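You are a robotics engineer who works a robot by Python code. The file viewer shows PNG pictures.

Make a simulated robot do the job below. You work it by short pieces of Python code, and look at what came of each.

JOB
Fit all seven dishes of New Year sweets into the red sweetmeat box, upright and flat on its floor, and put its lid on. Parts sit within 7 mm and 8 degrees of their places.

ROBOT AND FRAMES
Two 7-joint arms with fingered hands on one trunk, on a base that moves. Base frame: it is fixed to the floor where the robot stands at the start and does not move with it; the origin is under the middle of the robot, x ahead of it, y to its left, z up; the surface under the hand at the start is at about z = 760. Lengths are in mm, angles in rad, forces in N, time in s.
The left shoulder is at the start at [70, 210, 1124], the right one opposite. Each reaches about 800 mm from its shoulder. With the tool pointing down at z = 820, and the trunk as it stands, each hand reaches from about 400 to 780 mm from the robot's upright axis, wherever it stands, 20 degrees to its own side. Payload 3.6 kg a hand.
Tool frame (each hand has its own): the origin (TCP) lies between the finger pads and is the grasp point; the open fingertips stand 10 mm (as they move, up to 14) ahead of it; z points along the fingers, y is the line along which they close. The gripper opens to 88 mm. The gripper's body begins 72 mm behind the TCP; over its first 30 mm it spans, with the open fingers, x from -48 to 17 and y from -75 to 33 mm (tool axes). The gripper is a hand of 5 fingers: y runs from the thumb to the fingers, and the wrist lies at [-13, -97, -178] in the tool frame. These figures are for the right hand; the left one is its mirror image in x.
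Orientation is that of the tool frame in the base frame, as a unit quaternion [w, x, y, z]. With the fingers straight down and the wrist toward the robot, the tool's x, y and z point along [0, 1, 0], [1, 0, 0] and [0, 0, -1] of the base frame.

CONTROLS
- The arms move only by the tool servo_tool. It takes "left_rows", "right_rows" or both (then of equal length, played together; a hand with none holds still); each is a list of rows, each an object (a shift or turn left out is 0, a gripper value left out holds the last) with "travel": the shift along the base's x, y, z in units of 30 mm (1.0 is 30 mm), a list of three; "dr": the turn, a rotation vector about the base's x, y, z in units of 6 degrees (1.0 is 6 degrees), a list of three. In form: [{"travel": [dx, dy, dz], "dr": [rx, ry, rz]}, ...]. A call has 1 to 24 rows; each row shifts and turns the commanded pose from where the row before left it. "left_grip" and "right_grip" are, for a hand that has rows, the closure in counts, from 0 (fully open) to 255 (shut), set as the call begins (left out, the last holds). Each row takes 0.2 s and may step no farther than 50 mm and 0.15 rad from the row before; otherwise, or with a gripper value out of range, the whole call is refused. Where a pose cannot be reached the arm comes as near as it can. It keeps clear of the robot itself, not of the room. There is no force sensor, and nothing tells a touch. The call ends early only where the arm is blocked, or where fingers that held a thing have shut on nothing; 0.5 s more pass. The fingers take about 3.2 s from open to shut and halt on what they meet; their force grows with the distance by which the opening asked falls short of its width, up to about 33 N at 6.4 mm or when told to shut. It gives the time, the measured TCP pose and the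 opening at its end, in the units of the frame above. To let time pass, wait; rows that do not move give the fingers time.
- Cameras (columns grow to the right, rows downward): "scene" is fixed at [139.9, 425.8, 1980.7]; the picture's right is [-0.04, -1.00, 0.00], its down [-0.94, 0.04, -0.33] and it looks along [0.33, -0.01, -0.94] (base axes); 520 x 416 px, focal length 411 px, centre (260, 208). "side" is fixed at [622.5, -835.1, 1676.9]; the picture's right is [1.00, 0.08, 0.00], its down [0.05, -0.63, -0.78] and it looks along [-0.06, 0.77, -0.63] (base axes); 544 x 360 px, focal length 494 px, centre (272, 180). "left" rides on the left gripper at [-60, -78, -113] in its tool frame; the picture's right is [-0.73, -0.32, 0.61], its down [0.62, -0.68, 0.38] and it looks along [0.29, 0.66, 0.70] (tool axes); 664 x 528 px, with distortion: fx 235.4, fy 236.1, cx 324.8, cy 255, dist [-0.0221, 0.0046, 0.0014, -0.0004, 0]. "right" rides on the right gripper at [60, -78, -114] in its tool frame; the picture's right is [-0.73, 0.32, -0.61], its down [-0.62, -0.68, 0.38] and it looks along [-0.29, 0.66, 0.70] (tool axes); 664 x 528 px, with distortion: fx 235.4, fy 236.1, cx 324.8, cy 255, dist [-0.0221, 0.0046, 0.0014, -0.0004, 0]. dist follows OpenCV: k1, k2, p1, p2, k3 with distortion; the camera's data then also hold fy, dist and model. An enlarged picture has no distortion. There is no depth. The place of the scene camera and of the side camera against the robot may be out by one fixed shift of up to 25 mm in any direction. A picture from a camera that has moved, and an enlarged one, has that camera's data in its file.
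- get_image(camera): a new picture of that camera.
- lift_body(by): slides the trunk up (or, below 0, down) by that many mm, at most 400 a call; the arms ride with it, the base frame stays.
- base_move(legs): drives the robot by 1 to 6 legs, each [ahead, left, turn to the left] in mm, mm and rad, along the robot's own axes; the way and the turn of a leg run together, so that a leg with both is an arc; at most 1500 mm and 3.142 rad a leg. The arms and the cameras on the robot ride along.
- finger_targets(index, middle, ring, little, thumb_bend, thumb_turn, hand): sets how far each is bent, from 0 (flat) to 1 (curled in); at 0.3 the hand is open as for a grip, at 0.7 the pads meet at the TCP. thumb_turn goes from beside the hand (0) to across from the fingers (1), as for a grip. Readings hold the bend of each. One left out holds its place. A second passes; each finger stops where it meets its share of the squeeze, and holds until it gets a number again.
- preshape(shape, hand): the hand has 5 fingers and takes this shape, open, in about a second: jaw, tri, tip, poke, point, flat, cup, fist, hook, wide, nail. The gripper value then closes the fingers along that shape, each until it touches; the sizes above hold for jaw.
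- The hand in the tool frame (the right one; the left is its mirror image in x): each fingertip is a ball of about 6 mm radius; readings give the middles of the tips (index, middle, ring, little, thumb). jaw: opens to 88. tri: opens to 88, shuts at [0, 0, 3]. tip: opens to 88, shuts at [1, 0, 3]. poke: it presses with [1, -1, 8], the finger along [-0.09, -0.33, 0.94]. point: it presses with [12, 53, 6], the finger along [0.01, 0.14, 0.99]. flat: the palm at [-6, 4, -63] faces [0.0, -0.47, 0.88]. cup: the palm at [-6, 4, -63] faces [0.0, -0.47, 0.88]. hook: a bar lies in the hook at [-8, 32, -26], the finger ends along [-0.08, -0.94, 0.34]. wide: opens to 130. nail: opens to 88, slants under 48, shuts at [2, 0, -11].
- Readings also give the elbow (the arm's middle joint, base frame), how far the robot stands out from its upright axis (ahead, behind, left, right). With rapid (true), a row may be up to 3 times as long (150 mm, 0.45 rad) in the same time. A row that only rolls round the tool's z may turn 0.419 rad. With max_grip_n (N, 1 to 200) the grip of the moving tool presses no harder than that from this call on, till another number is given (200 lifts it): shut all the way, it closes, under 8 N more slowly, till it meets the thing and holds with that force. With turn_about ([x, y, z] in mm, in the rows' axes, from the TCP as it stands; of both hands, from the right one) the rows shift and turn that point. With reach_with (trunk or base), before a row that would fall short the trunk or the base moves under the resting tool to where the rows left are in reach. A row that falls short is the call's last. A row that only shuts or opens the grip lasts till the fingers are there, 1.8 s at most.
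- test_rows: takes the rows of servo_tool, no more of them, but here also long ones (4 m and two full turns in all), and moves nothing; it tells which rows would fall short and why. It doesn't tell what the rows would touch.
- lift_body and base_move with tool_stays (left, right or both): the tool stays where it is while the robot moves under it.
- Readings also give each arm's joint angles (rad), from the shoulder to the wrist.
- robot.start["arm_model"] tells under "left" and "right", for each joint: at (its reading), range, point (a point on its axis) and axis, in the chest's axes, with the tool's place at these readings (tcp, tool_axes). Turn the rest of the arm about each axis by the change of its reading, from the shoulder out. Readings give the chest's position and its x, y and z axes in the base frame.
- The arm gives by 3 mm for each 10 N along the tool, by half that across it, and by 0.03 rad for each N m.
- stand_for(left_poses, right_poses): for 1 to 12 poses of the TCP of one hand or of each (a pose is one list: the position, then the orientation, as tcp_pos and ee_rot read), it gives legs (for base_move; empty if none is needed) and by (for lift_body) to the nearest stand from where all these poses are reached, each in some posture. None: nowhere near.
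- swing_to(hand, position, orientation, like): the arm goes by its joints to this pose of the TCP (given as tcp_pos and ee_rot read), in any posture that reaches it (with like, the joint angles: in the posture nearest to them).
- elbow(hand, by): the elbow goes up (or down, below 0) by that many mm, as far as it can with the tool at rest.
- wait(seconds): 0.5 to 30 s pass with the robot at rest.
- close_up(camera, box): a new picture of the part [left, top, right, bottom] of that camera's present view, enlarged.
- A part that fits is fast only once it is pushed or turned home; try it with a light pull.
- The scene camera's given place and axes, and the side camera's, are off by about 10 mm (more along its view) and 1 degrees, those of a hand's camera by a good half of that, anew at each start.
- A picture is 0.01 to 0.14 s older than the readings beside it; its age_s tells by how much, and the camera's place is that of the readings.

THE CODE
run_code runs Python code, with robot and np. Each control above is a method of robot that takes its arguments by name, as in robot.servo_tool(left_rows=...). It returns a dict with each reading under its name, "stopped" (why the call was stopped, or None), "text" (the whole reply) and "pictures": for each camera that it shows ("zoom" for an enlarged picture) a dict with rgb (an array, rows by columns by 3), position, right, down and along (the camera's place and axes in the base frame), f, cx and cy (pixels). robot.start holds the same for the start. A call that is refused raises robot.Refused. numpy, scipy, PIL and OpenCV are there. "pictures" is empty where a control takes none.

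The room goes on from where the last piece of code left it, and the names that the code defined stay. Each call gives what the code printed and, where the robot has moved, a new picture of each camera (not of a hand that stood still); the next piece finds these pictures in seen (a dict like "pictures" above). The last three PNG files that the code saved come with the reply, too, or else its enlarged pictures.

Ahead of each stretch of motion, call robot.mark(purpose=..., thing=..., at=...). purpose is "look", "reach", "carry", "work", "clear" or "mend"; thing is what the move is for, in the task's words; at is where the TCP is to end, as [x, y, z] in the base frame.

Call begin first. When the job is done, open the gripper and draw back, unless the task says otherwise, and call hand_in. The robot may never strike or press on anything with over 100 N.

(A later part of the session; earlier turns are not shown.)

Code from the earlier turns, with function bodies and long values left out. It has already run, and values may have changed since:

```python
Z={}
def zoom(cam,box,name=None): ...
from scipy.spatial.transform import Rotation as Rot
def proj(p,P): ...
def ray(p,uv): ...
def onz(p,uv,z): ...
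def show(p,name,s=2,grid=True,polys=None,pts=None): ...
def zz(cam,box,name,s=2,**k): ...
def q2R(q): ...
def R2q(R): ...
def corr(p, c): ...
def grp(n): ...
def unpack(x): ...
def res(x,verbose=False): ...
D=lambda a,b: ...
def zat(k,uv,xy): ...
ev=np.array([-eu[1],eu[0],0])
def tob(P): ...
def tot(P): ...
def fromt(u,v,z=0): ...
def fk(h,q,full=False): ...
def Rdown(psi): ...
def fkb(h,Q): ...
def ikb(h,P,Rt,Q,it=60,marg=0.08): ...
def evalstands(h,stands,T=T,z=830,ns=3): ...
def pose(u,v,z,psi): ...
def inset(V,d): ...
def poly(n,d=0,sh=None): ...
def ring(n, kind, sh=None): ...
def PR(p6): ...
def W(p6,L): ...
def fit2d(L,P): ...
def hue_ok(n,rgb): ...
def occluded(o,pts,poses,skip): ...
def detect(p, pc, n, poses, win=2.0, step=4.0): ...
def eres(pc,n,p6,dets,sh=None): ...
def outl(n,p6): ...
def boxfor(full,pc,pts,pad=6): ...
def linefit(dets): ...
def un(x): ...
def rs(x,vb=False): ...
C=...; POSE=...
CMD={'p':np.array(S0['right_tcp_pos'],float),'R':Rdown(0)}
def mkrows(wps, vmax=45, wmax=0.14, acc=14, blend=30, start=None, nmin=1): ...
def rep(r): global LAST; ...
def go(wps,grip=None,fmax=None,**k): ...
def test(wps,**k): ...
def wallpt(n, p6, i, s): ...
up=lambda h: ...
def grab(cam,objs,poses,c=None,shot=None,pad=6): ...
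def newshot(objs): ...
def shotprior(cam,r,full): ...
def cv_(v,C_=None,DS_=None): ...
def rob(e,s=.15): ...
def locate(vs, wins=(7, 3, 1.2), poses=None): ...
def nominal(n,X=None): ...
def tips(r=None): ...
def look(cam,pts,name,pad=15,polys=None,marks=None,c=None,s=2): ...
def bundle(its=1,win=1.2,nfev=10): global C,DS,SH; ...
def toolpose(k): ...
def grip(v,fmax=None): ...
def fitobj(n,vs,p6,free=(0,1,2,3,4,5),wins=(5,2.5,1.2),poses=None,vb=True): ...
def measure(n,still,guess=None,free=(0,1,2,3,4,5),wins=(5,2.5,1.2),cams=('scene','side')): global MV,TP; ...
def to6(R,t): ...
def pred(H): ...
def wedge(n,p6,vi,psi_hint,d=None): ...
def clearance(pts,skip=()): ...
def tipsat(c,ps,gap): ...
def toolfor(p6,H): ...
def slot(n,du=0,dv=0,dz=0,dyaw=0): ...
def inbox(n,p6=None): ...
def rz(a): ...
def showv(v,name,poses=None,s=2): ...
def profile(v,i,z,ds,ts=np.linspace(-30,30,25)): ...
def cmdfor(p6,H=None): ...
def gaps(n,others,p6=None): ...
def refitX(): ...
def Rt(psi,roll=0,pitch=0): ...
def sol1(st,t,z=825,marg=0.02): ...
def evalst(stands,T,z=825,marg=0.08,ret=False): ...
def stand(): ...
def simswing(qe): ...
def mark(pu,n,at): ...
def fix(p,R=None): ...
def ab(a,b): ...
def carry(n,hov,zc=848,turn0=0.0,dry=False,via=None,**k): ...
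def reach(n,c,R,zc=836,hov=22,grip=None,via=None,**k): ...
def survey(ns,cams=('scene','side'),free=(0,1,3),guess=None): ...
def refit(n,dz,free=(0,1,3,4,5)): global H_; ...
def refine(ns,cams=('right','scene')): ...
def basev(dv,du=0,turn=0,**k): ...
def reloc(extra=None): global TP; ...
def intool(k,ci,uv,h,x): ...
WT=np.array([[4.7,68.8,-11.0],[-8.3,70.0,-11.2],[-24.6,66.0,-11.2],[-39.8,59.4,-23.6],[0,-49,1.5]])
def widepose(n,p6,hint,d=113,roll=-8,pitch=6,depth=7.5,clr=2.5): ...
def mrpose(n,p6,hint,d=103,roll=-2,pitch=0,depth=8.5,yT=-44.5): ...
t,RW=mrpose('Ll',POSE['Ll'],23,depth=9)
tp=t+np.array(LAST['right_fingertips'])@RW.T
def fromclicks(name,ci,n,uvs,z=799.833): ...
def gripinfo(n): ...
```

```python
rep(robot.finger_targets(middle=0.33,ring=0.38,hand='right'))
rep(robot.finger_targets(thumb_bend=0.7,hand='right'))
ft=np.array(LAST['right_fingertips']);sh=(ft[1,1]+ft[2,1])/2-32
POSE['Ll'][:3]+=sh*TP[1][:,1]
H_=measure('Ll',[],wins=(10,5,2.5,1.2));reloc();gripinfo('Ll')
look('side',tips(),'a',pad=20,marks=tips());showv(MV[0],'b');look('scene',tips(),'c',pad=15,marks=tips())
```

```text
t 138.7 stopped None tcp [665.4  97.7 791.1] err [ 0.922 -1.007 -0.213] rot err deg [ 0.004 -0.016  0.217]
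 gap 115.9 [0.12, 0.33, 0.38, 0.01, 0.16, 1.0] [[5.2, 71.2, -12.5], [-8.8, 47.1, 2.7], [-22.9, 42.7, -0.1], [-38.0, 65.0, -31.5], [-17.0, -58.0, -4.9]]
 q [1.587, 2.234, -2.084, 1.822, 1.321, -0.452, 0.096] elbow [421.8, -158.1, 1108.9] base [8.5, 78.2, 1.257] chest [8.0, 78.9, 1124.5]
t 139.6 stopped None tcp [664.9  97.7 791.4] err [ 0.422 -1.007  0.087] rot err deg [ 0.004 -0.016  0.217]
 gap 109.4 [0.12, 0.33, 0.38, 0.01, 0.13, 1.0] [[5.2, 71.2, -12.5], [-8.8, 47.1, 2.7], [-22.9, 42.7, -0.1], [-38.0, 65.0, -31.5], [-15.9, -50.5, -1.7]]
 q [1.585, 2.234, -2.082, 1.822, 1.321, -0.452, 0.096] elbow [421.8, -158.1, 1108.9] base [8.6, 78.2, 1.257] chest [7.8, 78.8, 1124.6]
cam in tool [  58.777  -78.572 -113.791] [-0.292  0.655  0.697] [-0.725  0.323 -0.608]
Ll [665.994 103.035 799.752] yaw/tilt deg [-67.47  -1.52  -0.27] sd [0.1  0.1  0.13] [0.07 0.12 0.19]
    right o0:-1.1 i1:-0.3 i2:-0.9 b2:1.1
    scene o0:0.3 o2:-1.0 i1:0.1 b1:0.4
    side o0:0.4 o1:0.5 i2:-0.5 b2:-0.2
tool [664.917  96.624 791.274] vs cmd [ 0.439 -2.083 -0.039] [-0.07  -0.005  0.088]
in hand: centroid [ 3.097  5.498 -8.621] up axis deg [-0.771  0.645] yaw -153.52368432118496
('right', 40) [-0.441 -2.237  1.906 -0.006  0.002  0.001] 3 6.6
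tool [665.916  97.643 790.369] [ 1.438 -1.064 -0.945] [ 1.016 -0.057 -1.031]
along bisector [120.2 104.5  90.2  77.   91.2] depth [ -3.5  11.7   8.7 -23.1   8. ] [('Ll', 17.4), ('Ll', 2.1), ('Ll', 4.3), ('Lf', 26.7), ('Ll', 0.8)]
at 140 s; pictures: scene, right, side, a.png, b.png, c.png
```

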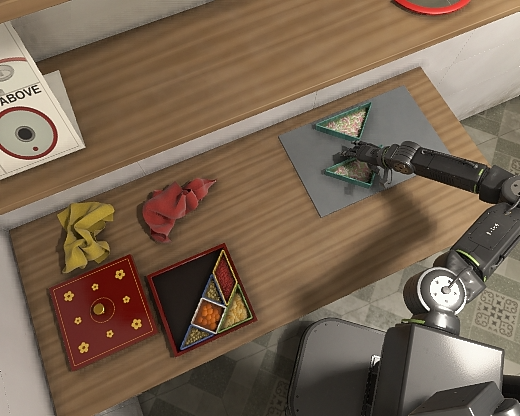

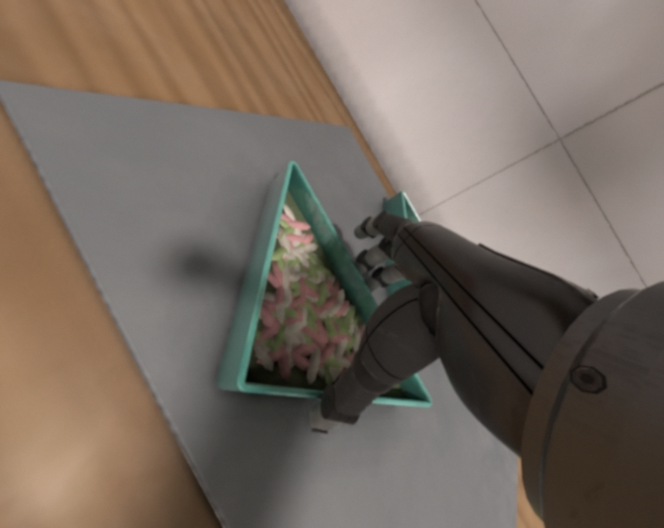

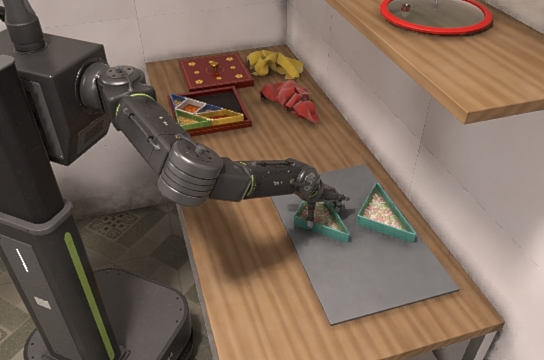

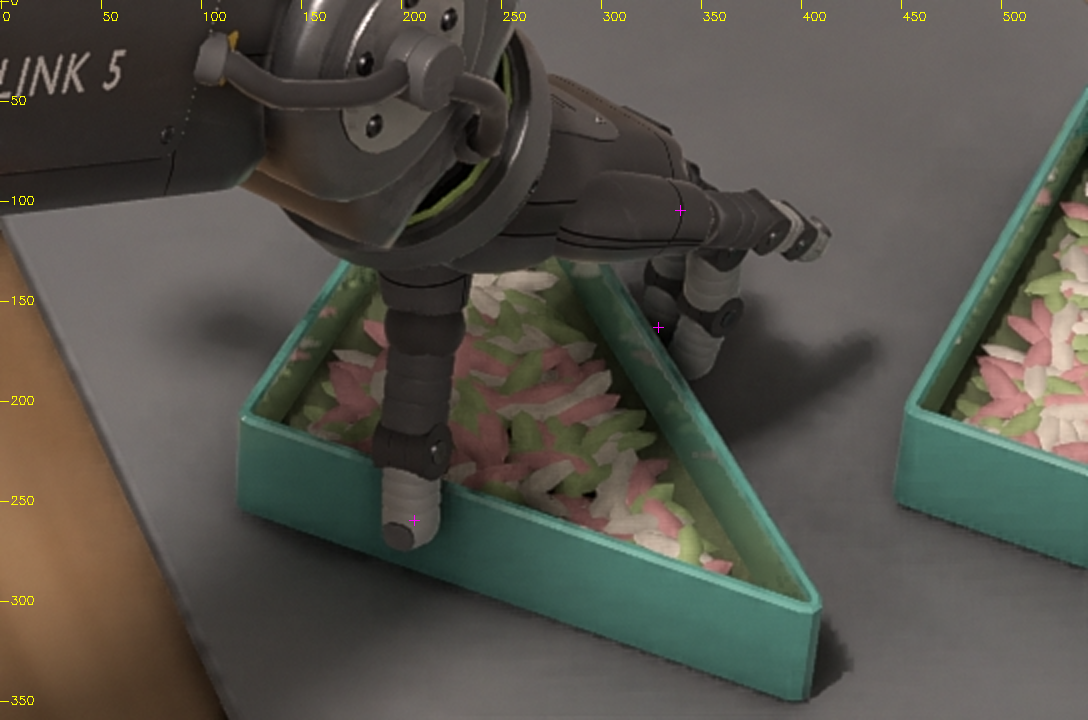

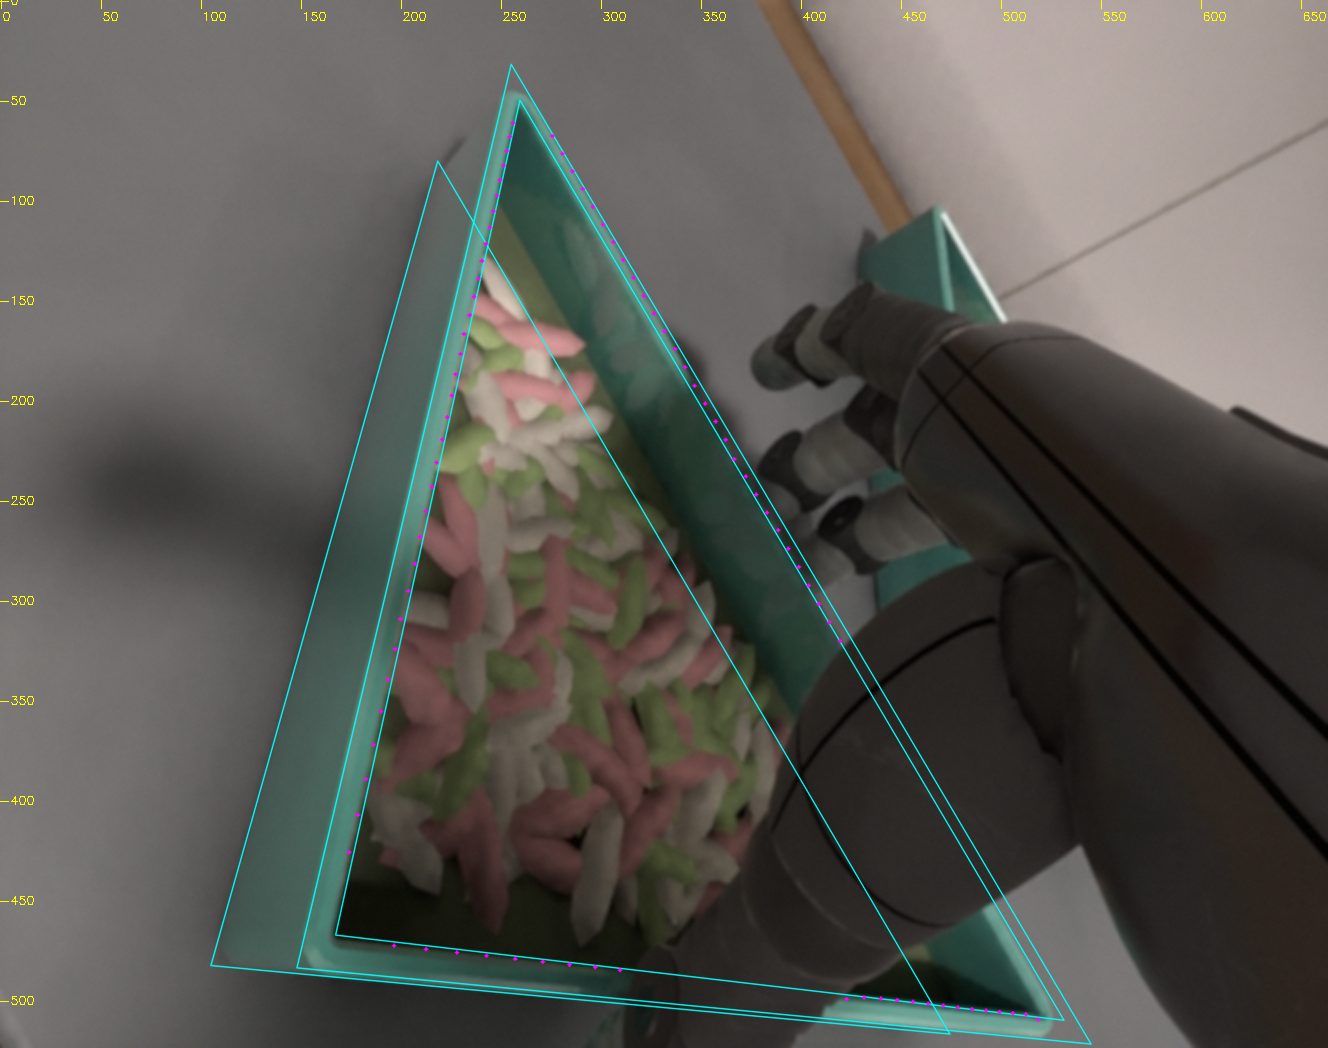

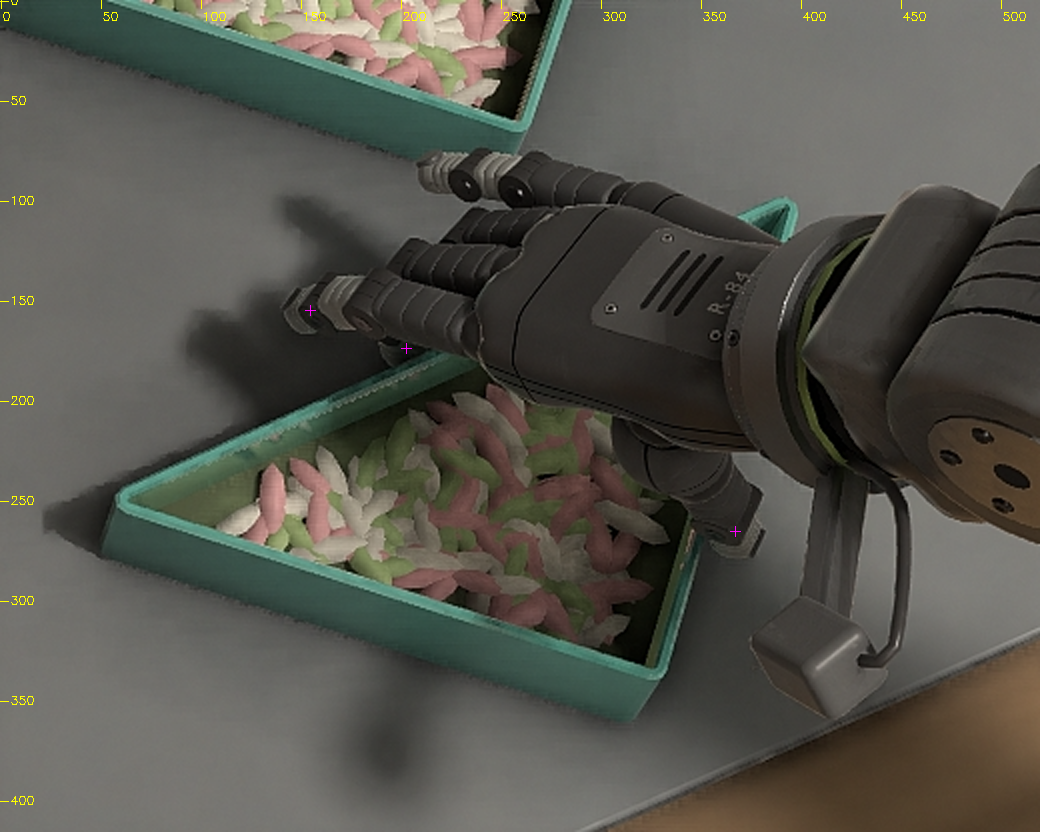

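```python
POSE['Ll'][[2,4,5]]=[799.833,0,0]
vs=MV[1:];POSE['Ll']=fitobj('Ll',vs,POSE['Ll'],(0,1,3),wins=(3,1.2));reloc()
JT=np.array([[5,49,2],[-9,50,3],[-23,50,0],[-36,48,-16],[0,-50,1.]])
def jawpose(n,p6,hint,d=84,roll=0,pitch=0,depth=6.5,dpsi=3):
    c,ps,w=wedge(n,p6,0,hint,d=d);R=Rt(ps+np.radians(dpsi),roll,pitch);return c-up(depth),R
t,RJ=jawpose('Ll',POSE['Ll'],23)
tp=t+JT@RJ.T;print(t,clearance(tp),clearance(t+WT@RJ.T,['Ll']))
mark('mend','Ll',t)
go([fix(t,RJ)],grip=10,vmax=9,acc=3)
rep(robot.preshape(shape='jaw',hand='right'))
H_=measure('Ll',[],free=(0,1,3),wins=(8,4,2,1.2));reloc();gripinfo('Ll')
t,RJ=jawpose('Ll',POSE['Ll'],23);print(t-TP[0])
```

```text
Ll [665.992 103.571 799.833] yaw/tilt deg [-66.81   0.     0.  ] sd [0.06 0.07 0.  ] [0.06 0.   0.  ]
    scene o0:0.1 o2:0.0 i1:0.0 b1:0.1
    side o0:-0.0 o1:-0.1 i2:-0.0 b2:-0.1
('right', 40) [ 0.528 -2.071 -0.776 -0.     0.001 -0.001] 2 0.2
tool [664.862  97.423 792.899] [ 0.384 -1.284  1.586] [-0.038 -0.277  1.499]
[681.59   76.864 793.333] [('Ll', 3.9), ('Ll', 10.9), ('Ll', 16.9), ('Lf', 13.8), ('Ll', 9.0)] [('Lf', 42.4), ('Lf', 29.7), ('Lf', 15.5), ('Lf', 3.4), ('Lf', 116.2)]
t 141.4 stopped None tcp [681.9  77.4 791.5] err [ 0.694 -0.748 -0.247] rot err deg [-0.276 -0.146  0.091]
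 gap 125.9 [0.16, 0.17, 0.14, 0.02, 0.0, 1.0] [[4.7, 66.7, -10.7], [-9.3, 68.3, -9.0], [-23.0, 69.1, -12.0], [-38.1, 62.9, -28.9], [1.3, -69.5, -11.1]]
 q [1.607, 2.241, -2.082, 1.712, 1.593, -0.457, -0.182] elbow [420.8, -159.6, 1105.8] base [8.6, 78.2, 1.257] chest [8.2, 78.9, 1124.5]
t 142.3 stopped None tcp [681.9  77.2 791.4] err [ 0.694 -0.948 -0.347] rot err deg [-0.276 -0.146  0.091]
 gap 86.3 [0.3, 0.29, 0.28, 0.28, 0.25, 0.98] [[4.6, 49.5, 2.1], [-8.4, 50.5, 2.6], [-22.7, 53.1, -0.1], [-36.5, 49.2, -17.6], [-0.1, -51.2, 0.8]]
 q [1.606, 2.241, -2.082, 1.712, 1.592, -0.457, -0.18] elbow [420.8, -159.6, 1105.8] base [8.6, 78.2, 1.257] chest [8.2, 78.9, 1124.5]
cam in tool [  60.412  -77.082 -113.566] [-0.29   0.656  0.697] [-0.728  0.322 -0.606]
Ll [665.853 103.783 799.833] yaw/tilt deg [-66.82   0.     0.  ] sd [0.06 0.07 0.  ] [0.06 0.   0.  ]
    right o0:-1.3 i1:-1.3 i2:-0.8
    scene o0:0.1 o2:-0.0 i1:0.1 b1:0.1
    side o0:0.1 o1:-0.1 i2:-0.1 b2:-0.1
tool [681.588  77.609 791.03 ] vs cmd [ 0.381 -0.539 -0.717] [-0.14  -0.029 -0.06 ]
in hand: centroid [29.129  9.182 -8.794] up axis deg [ 0.03  -0.042] yaw -154.66224798951458
('right', 41) [ 1.657  0.289  0.638  0.001  0.    -0.003] 3 0.4
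tool [683.214  77.719 791.36 ] [ 2.008 -0.429 -0.387] [ 1.314  0.519 -0.04 ]
along bisector [90.4 77.4 63.3 49.3 80.4] depth [10.6 11.1  8.4 -9.1  9.3] [('Ll', 6.4), ('Ll', 12.9), ('Lf', 20.3), ('Lf', 10.9), ('Ll', 8.9)]
[-1.765 -0.645  1.973]
at 142 s; pictures: scene, right, side, 630_zoom.png, 632_zoom.png, 634_zoom.png
```

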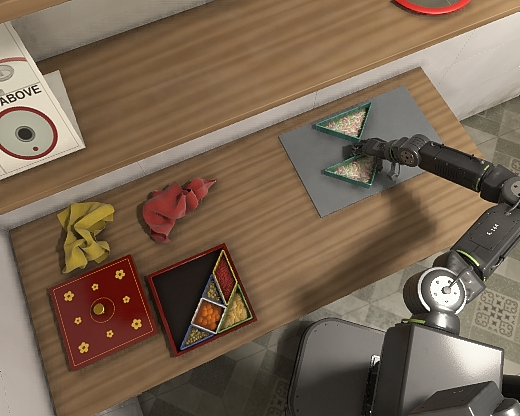

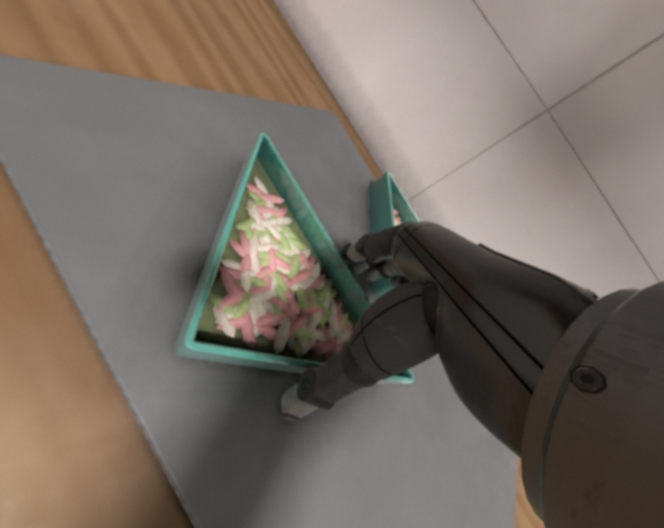

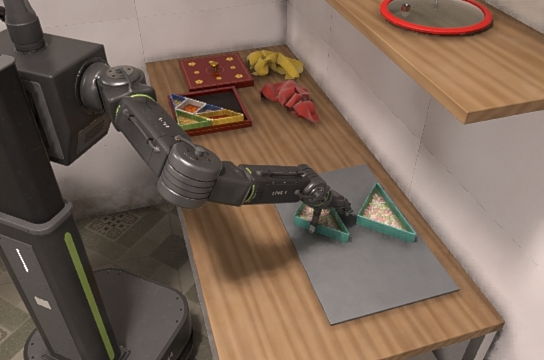

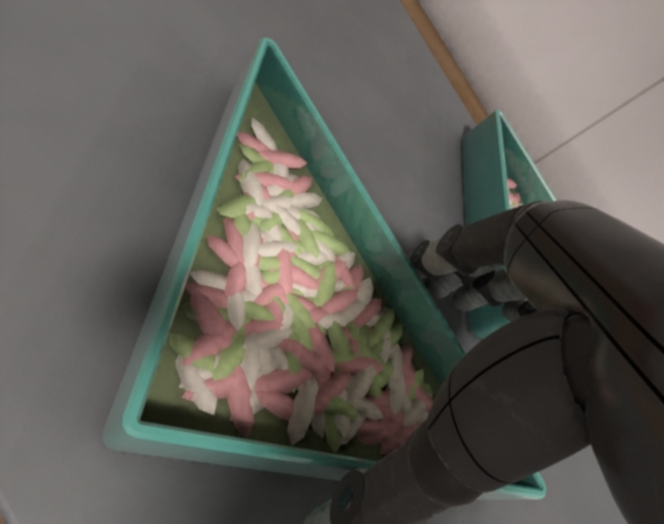

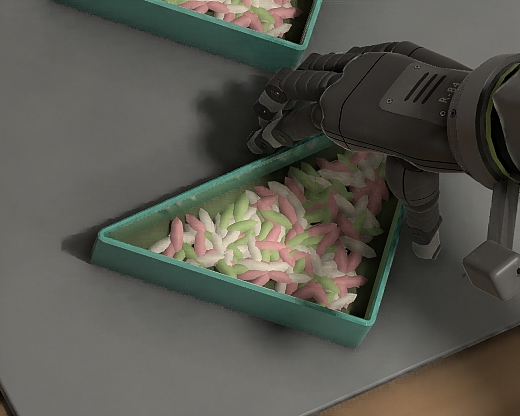

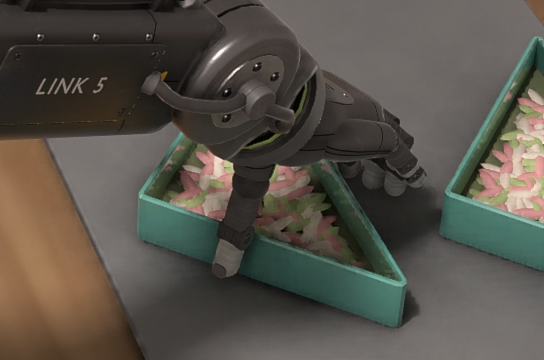

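```python
grip(255,fmax=30)
H_=measure('Ll',[],wins=(8,4,2,1.2));gripinfo('Ll')
look('side',tips(),'a',pad=25,marks=tips());showv(MV[0],'b')
```

```text
t 144.4 stopped None tcp [681.9  76.9 791.3] err [ 0.694 -1.248 -0.447] rot err deg [-0.383 -0.105  0.091]
 gap 58.5 [0.38, 0.44, 0.46, 0.47, 0.48, 0.99] [[4.8, 40.9, 3.5], [-8.1, 33.4, 3.0], [-23.0, 33.9, 0.2], [-35.9, 34.3, -9.9], [-1.2, -37.6, 3.3]]
 q [1.606, 2.241, -2.08, 1.71, 1.593, -0.459, -0.18] elbow [421.6, -159.3, 1102.9] base [8.6, 78.2, 1.257] chest [8.2, 78.8, 1124.5]
cam in tool [  60.247  -77.088 -113.665] [-0.29   0.656  0.697] [-0.728  0.322 -0.605]
Ll [665.548 105.141 799.742] yaw/tilt deg [-66.59  -0.35  -0.04] sd [0.09 0.09 0.13] [0.13 0.25 0.17]
    right o0:-1.4 i2:-0.7 b1:-1.4
    scene o0:0.1 o2:-0.0 i1:0.1 b1:0.1
    side o0:0.1 o1:0.1 i2:-0.1 b2:-0.2
tool [681.556  77.272 790.906] vs cmd [ 0.35  -0.876 -0.841] [-0.24   0.057 -0.057]
in hand: centroid [30.456 10.252 -8.853] up axis deg [0.293 0.06 ] yaw -154.88299210801375
along bisector [89.7 76.4 61.5 48.6 80.1] depth [12.5 12.   9.3 -0.7 12.4] [('Ll', -3.4), ('Ll', -4.7), ('Ll', 2.1), ('Ll', 8.0), ('Ll', -1.3)]
at 144 s; pictures: scene, right, side, a.png, b.png
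```

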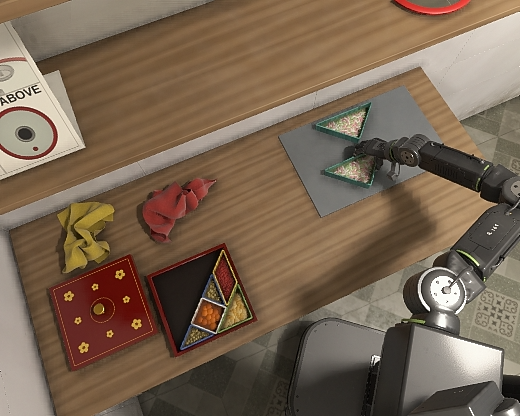

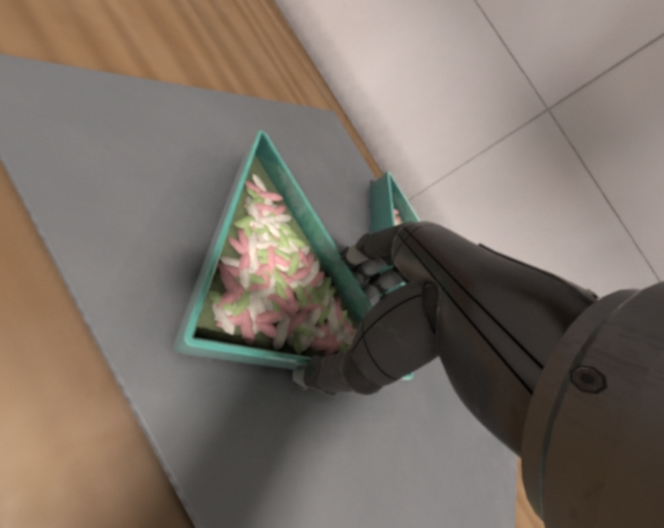

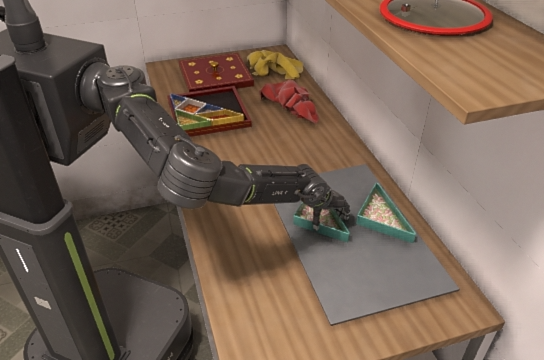

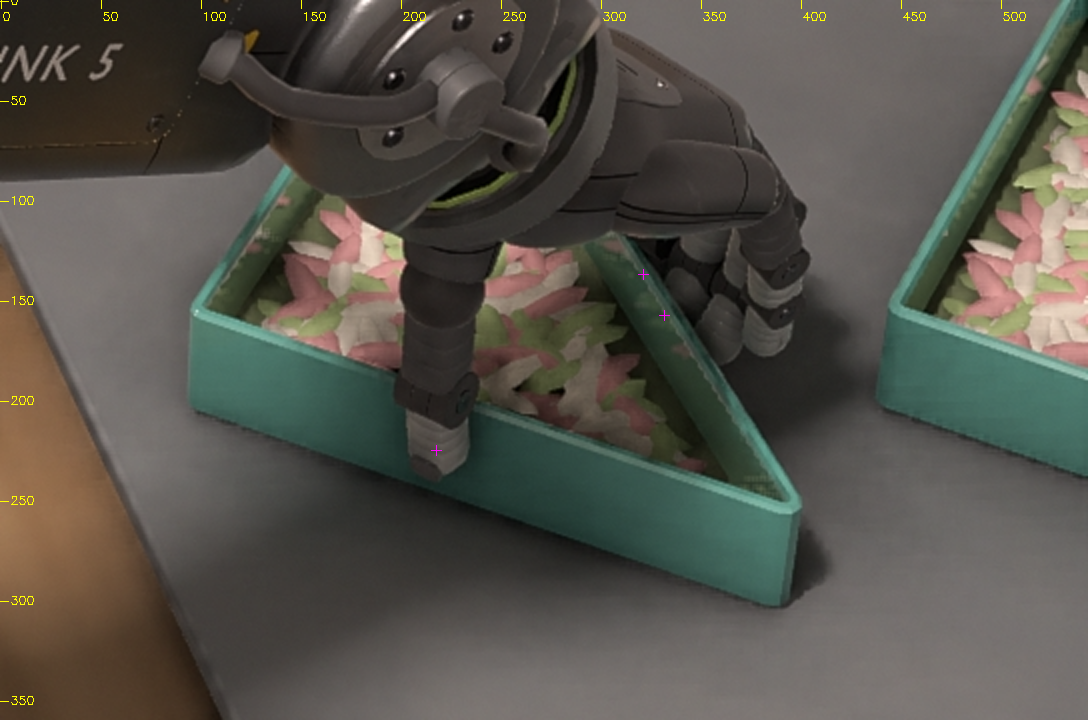

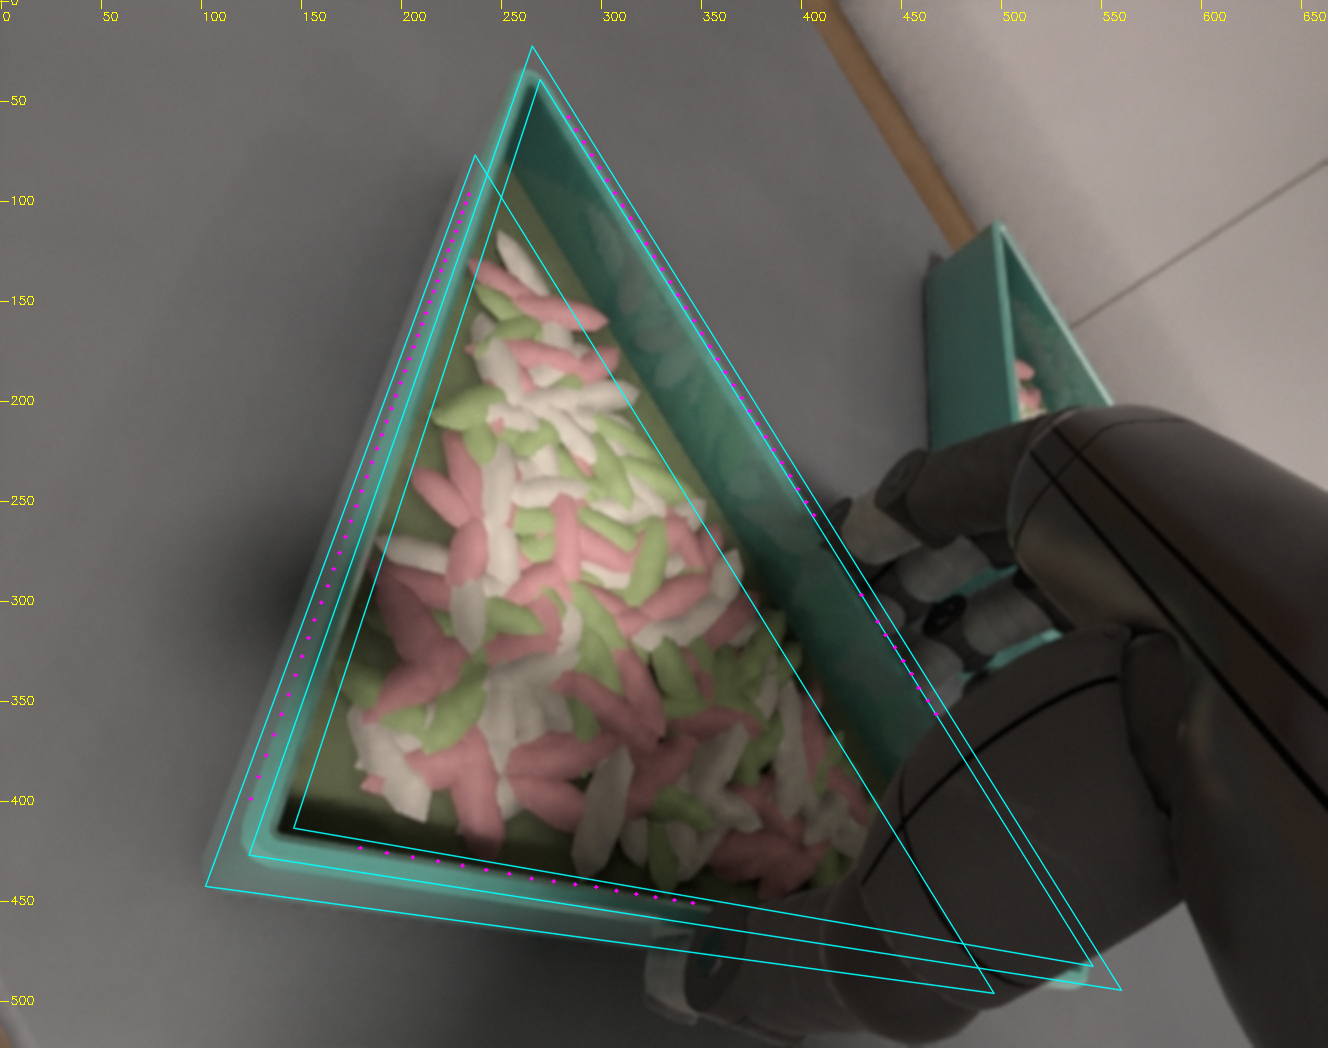

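```python
rep(robot.wait(seconds=1.0))
gripinfo('Ll')
```

```text
t 145.4 stopped None tcp [682.   77.  791.3] err [ 0.794 -1.148 -0.447] rot err deg [-0.383 -0.105  0.091]
 gap 58.3 [0.38, 0.44, 0.46, 0.47, 0.48, 0.99] [[4.8, 40.9, 3.5], [-8.1, 33.4, 3.0], [-22.9, 31.6, 0.2], [-35.9, 34.3, -9.9], [-1.2, -37.6, 3.3]]
 q [1.606, 2.241, -2.08, 1.71, 1.593, -0.459, -0.18] elbow [421.6, -159.3, 1102.9] base [8.6, 78.2, 1.257] chest [8.2, 78.8, 1124.5]
along bisector [89.7 76.4 61.5 48.6 80.1] depth [12.5 12.   9.3 -0.7 12.4] [('Ll', -3.4), ('Ll', -4.7), ('Ll', -0.0), ('Ll', 8.0), ('Ll', -1.3)]
at 145 s; pictures: scene, side
```

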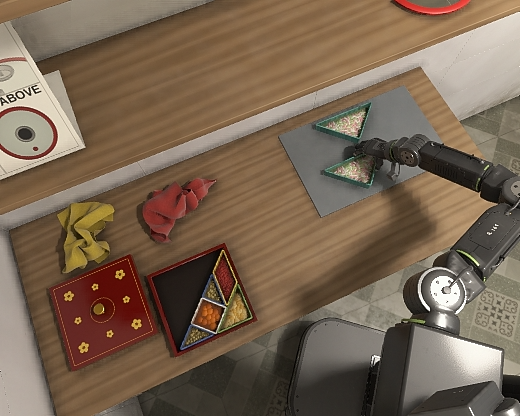

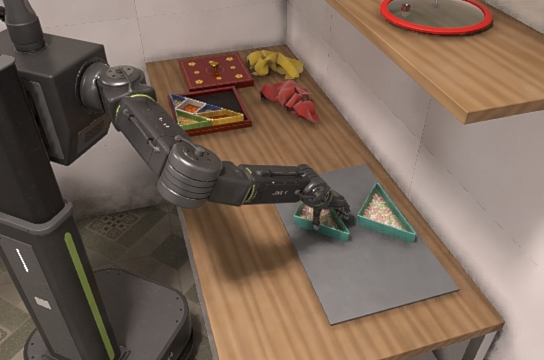

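```python
mark('carry','Ll',toolfor(slot('Ll',-4,1),H_)[0])
Rr=CMD['R']@Rot.from_rotvec([0,np.radians(4),0]).as_matrix()
print('index side up by',(Rr@[100,0,0])[2])
go([(CMD['p']+up(25),Rr)],vmax=10,acc=4)
H0=H_
g=pred((Rot.from_rotvec([0,np.radians(-6),0]).as_matrix()@H_[0],Rot.from_rotvec([0,np.radians(-6),0]).as_matrix()@H_[1]))
H_=measure('Ll',[],guess=g,wins=(10,5,2.5,1.2));gripinfo('Ll')
print('lowest corners',outl('Ll',POSE['Ll'])[2][:,2]-768.8)
showv(MV[2],'a');showv(MV[0],'b')
```

```text
index side up by 7.226759196787332
t 147.2 stopped None tcp [682.3  76.3 814.8] err [ 1.094 -1.848 -1.947] rot err deg [-0.271 -0.35   0.048]
 gap 57.6 [0.38, 0.44, 0.46, 0.47, 0.49, 0.99] [[4.8, 40.9, 3.5], [-8.1, 33.4, 3.0], [-22.9, 31.6, 0.2], [-35.9, 34.3, -9.9], [0.4, -35.9, 3.5]]
 q [1.625, 2.276, -2.002, 1.703, 1.731, -0.565, -0.284] elbow [414.5, -168.0, 1102.6] base [8.6, 78.2, 1.257] chest [8.6, 78.9, 1124.5]
cam in tool [  60.106  -76.65  -114.955] [-0.288  0.658  0.695] [-0.726  0.323 -0.607]
Ll [664.509 107.746 821.378] yaw/tilt deg [-66.86  -2.83  -3.26] sd [0.09 0.08 0.13] [0.11 0.2  0.16]
    right o0:-1.0 o1:0.5 i2:-1.3 b2:1.3
    scene o0:0.2 o2:-0.1 i1:0.1 b1:0.1
    side o0:0.2 o1:0.0 i2:-0.0 b2:0.0
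tool [682.415  77.178 815.354] vs cmd [ 1.209 -0.97  -1.393] [-0.062 -0.335  0.058]
in hand: centroid [33.965 11.135 -3.709] up axis deg [8.145 0.186] yaw -154.27612700369036
along bisector [87.6 74.4 59.2 45.1 79.2] depth [11.2 12.5 11.9  3.7 12.1] [('Ll', -2.7), ('Ll', -3.9), ('Ll', 0.9), ('Ll', 9.2), ('Ll', -1.8)]
lowest corners [30.155 15.48  19.249]
at 147 s; pictures: scene, right, side, a.png, b.png
```

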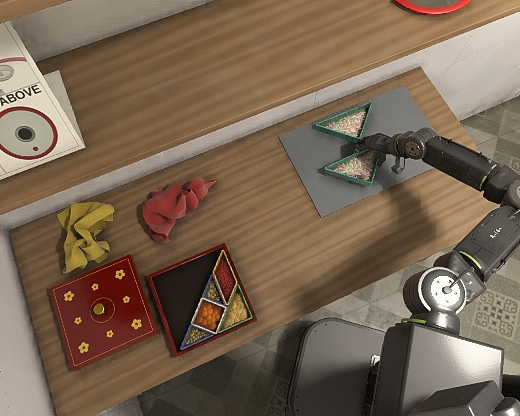

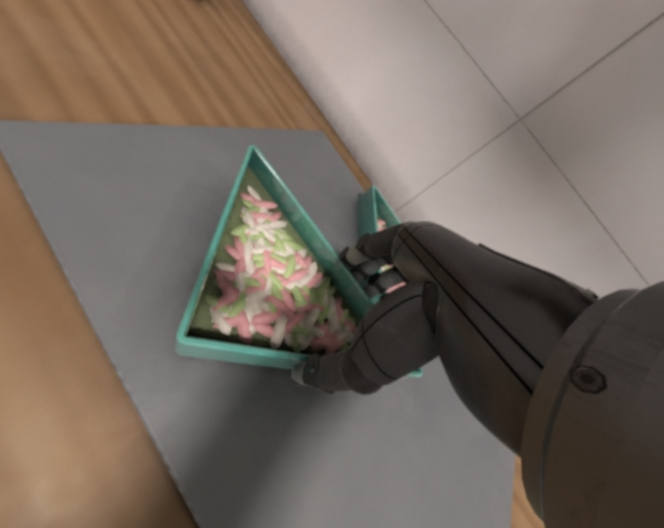

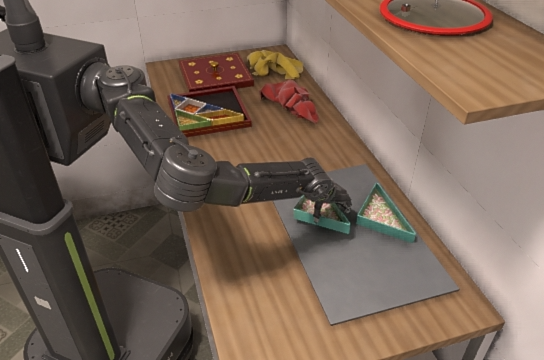

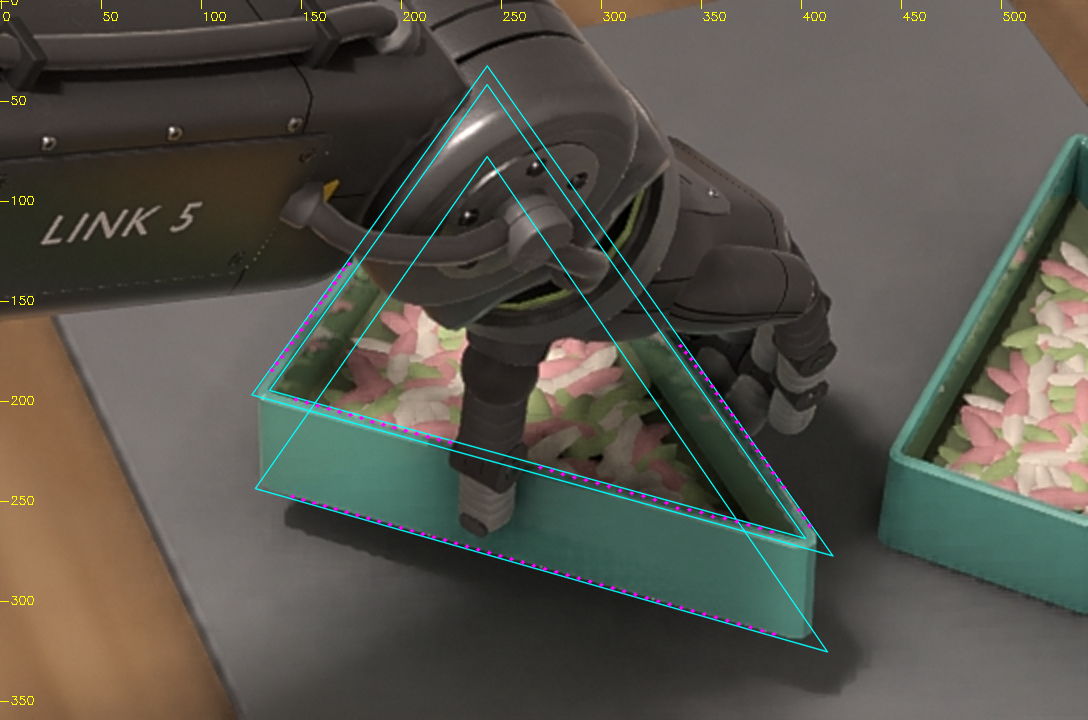

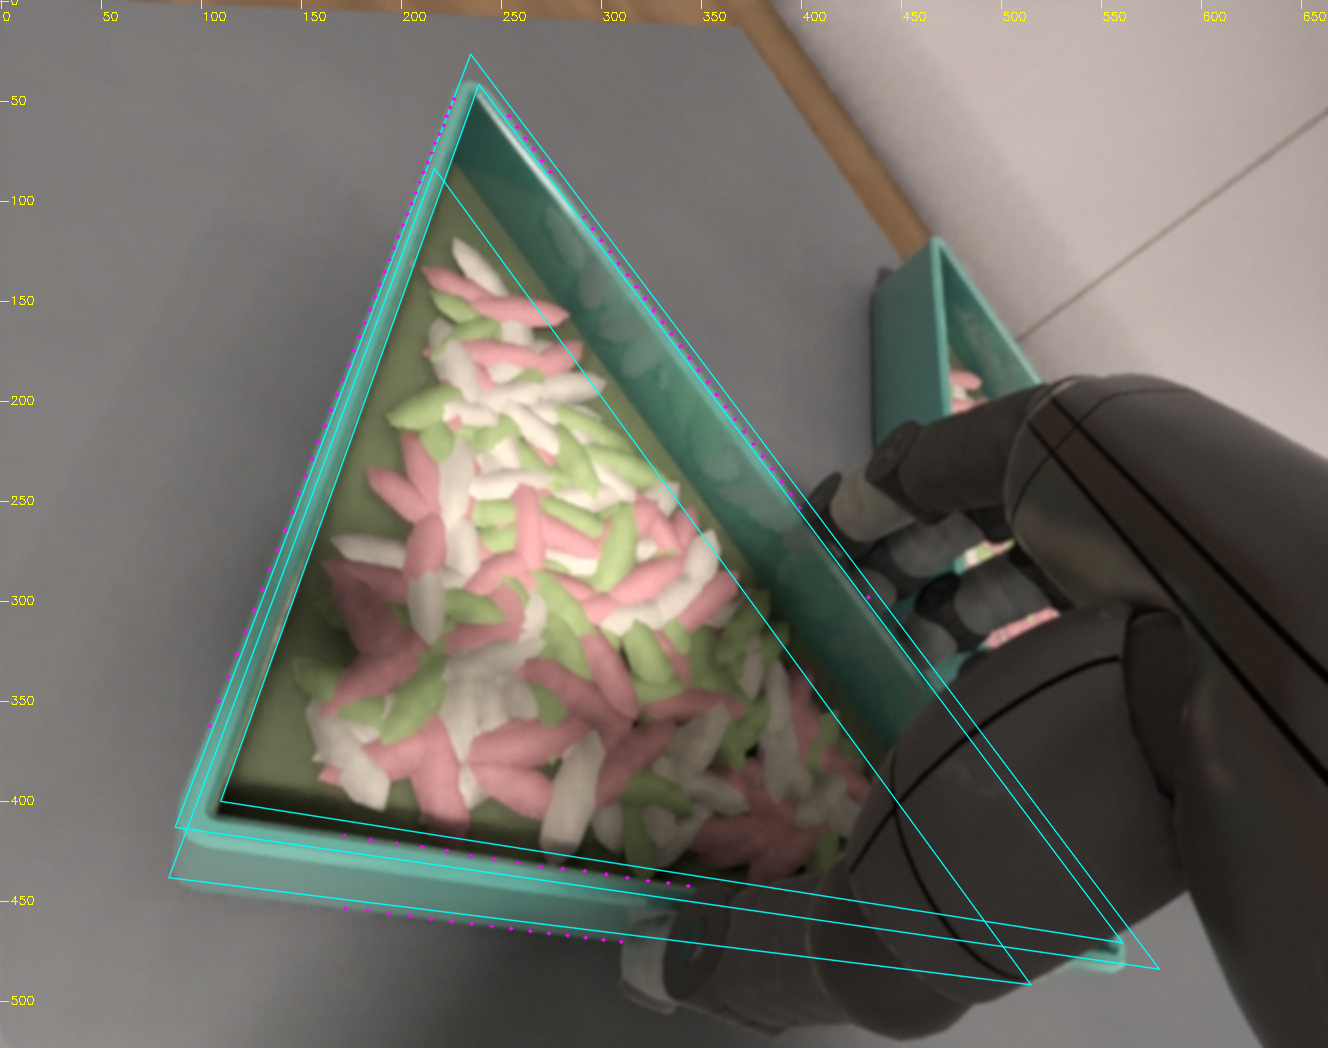

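```python
ph,Rh=toolfor(slot('Ll',2,1,42),H_);pe,Re=toolfor(slot('Ll',-4,1,0),H_)
print(tot(ph),tot(ph+Rh@[-13,-97,-178]))
test([(np.r_[CMD['p'][:2]+40*ev[:2],852],None),(np.r_[ph[:2],852],Rh),(pe,None)],vmax=60,wmax=.2,acc=20)
t,RJ=jawpose('Lf',POSE['Lf'],23);a=tot(t);b=tot(ph)
TT={'Lq':(b[0],b[1],115.5,8),'Fp':(a[0],a[1],26,-8),'Fq':(560,415,25.5,0,8)}
st=[(36,v,50.6,1122) for v in range(70,180,15)]
for z in (795,840): print(np.c_[np.array(st)[:,1],evalst(st,TT,z=z,marg=.1).round()].T)
for v in (100,115,130): print(evalst([(36,v,50.6,1122)],TT,z=795,ret=True).round(2))
```

```text
[518.426 527.039 837.106] [ 595.026  455.566 1011.135]
16 rows: every row is in reach
right fingertips at the last pose, as now bent (base frame): [[252.0, 701.0, 792.0], [266.0, 707.0, 790.0], [277.0, 716.0, 791.0], [286.0, 728.0, 799.0], [311.0, 652.0, 791.0]]
[[ 70.  85. 100. 115. 130. 145. 160. 175.]
 [  6.   0.   0.   0.   0.   0.   0.   0.]
 [  0.   0.   0.   0.   6.  11.  17.  17.]
 [  0.   0.   0.   0.   0.   0.   0.   0.]]
[[ 70.  85. 100. 115. 130. 145. 160. 175.]
 [  0.   0.   0.   0.   0.   0.   0.   0.]
 [  0.   0.   0.   0.   0.   0.   0.   3.]
 [  0.   0.   0.   0.   0.   0.   0.   0.]]
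[[ 1.17  0.31 -1.17  0.7   1.71 -1.12 -0.91  0.  ]
 [ 1.76  1.73 -2.4   0.82  2.51 -0.53 -0.98  0.  ]
 [ 1.19  0.71 -1.46  1.59  0.78 -1.33  1.42  0.  ]]
[[ 1.15  0.38 -1.18  0.84  1.71 -1.11 -0.86  0.  ]
 [ 1.74  1.69 -2.49  0.73  2.73 -0.56 -1.13  0.  ]
 [ 1.18  0.76 -1.47  1.65  0.77 -1.33  1.43  0.  ]]
[[ 1.12  0.45 -1.18  0.94  1.7  -1.09 -0.82  0.  ]
 [ 1.72  1.7  -2.49  0.71  2.78 -0.57 -1.17  4.96]
 [ 1.18  0.81 -1.47  1.71  0.77 -1.33  1.44  0.  ]]
at 147 s; pictures: scene, side
```

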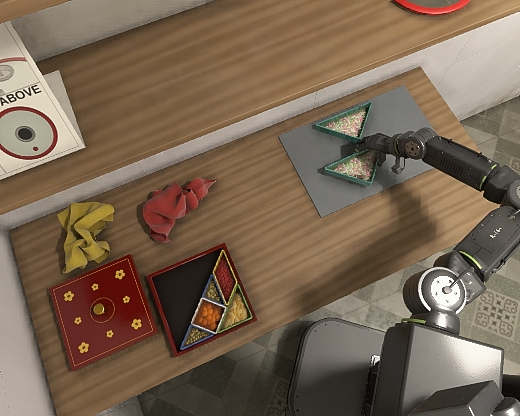

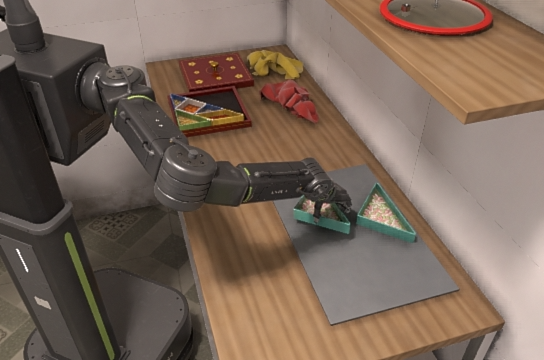

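```python
ph,Rh=toolfor(slot('Ll',1,1,46),H_)
Rl=CMD['R']@Rot.from_rotvec([0,np.radians(4),0]).as_matrix()
wps=[(np.r_[CMD['p'][:2]+30*ev[:2],854],Rl),(np.r_[ph[:2],854],Rh),(ph,None)]
print(len(mkrows(wps,vmax=45,acc=10,blend=15)[0]))
go(wps,vmax=45,acc=10,blend=15)
H_=measure('Ll',['X','D','M','S','P'],guess=pred(H_),wins=(8,4,2,1.2));print(inbox('Ll'),gaps('Ll',['Bo','S','Bi']));gripinfo('Ll')
showv(MV[0],'a');showv(MV[1],'b')
```

```text
21
t 152.1 stopped None tcp [289.6 681.8 839.9] err [ 0.393  2.2   -1.206] rot err deg [0.051 0.153 0.002]
 gap 52.6 [0.39, 0.44, 0.46, 0.47, 0.49, 1.0] [[4.8, 40.9, 3.5], [-10.4, 33.6, 2.5], [-22.9, 31.6, 0.2], [-35.9, 34.3, -9.9], [-2.3, -35.7, 3.1]]
 q [1.382, 0.244, -1.548, 0.576, 2.112, -1.08, -0.958] elbow [362.2, 350.0, 1069.9] base [8.6, 78.2, 1.257] chest [7.4, 82.2, 1123.3]
cam in tool [  61.36   -77.104 -113.124] [-0.292  0.656  0.696] [-0.726  0.322 -0.608]
('right', 44) [ 3.534  1.236  0.661  0.003 -0.002  0.   ] 11 4.4
Ll [260.424 665.336 846.412] yaw/tilt deg [23.43  2.5  -1.69] sd [0.06 0.08 0.12] [0.07 0.14 0.13]
    right o0:0.1 o1:-0.1 i2:0.1 b2:0.1
    scene o0:0.1 o2:0.1 i1:-0.1 b1:0.1
    side i1:0.0 i2:-0.0 b1:0.1 b2:0.1
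tool [289.746 683.794 839.936] vs cmd [ 0.539  4.194 -1.169] [-0.034  0.335 -0.037]
in hand: centroid [34.076  8.901 -1.434] up axis deg [11.335 -0.063] yaw -156.018270793112
[ 3.64  2.52 42.77  1.88  1.71 -2.49] {'far': 4.3, 'near': 9.4, 'left': -4.7, 'Bo': [6.7, 6.7, 8.2], 'S': [8.3, 10.0, 10.2], 'Bi': [10.4, 10.4]}
along bisector [86.7 71.5 58.7 44.  78.2] depth [10.7 12.7 12.9  5.6 11.6] [('Ll', -1.3), ('Ll', -1.9), ('Ll', 1.4), ('Ll', 9.5), ('Ll', -2.8)]
at 152 s; pictures: scene, right, side, a.png, b.png
```

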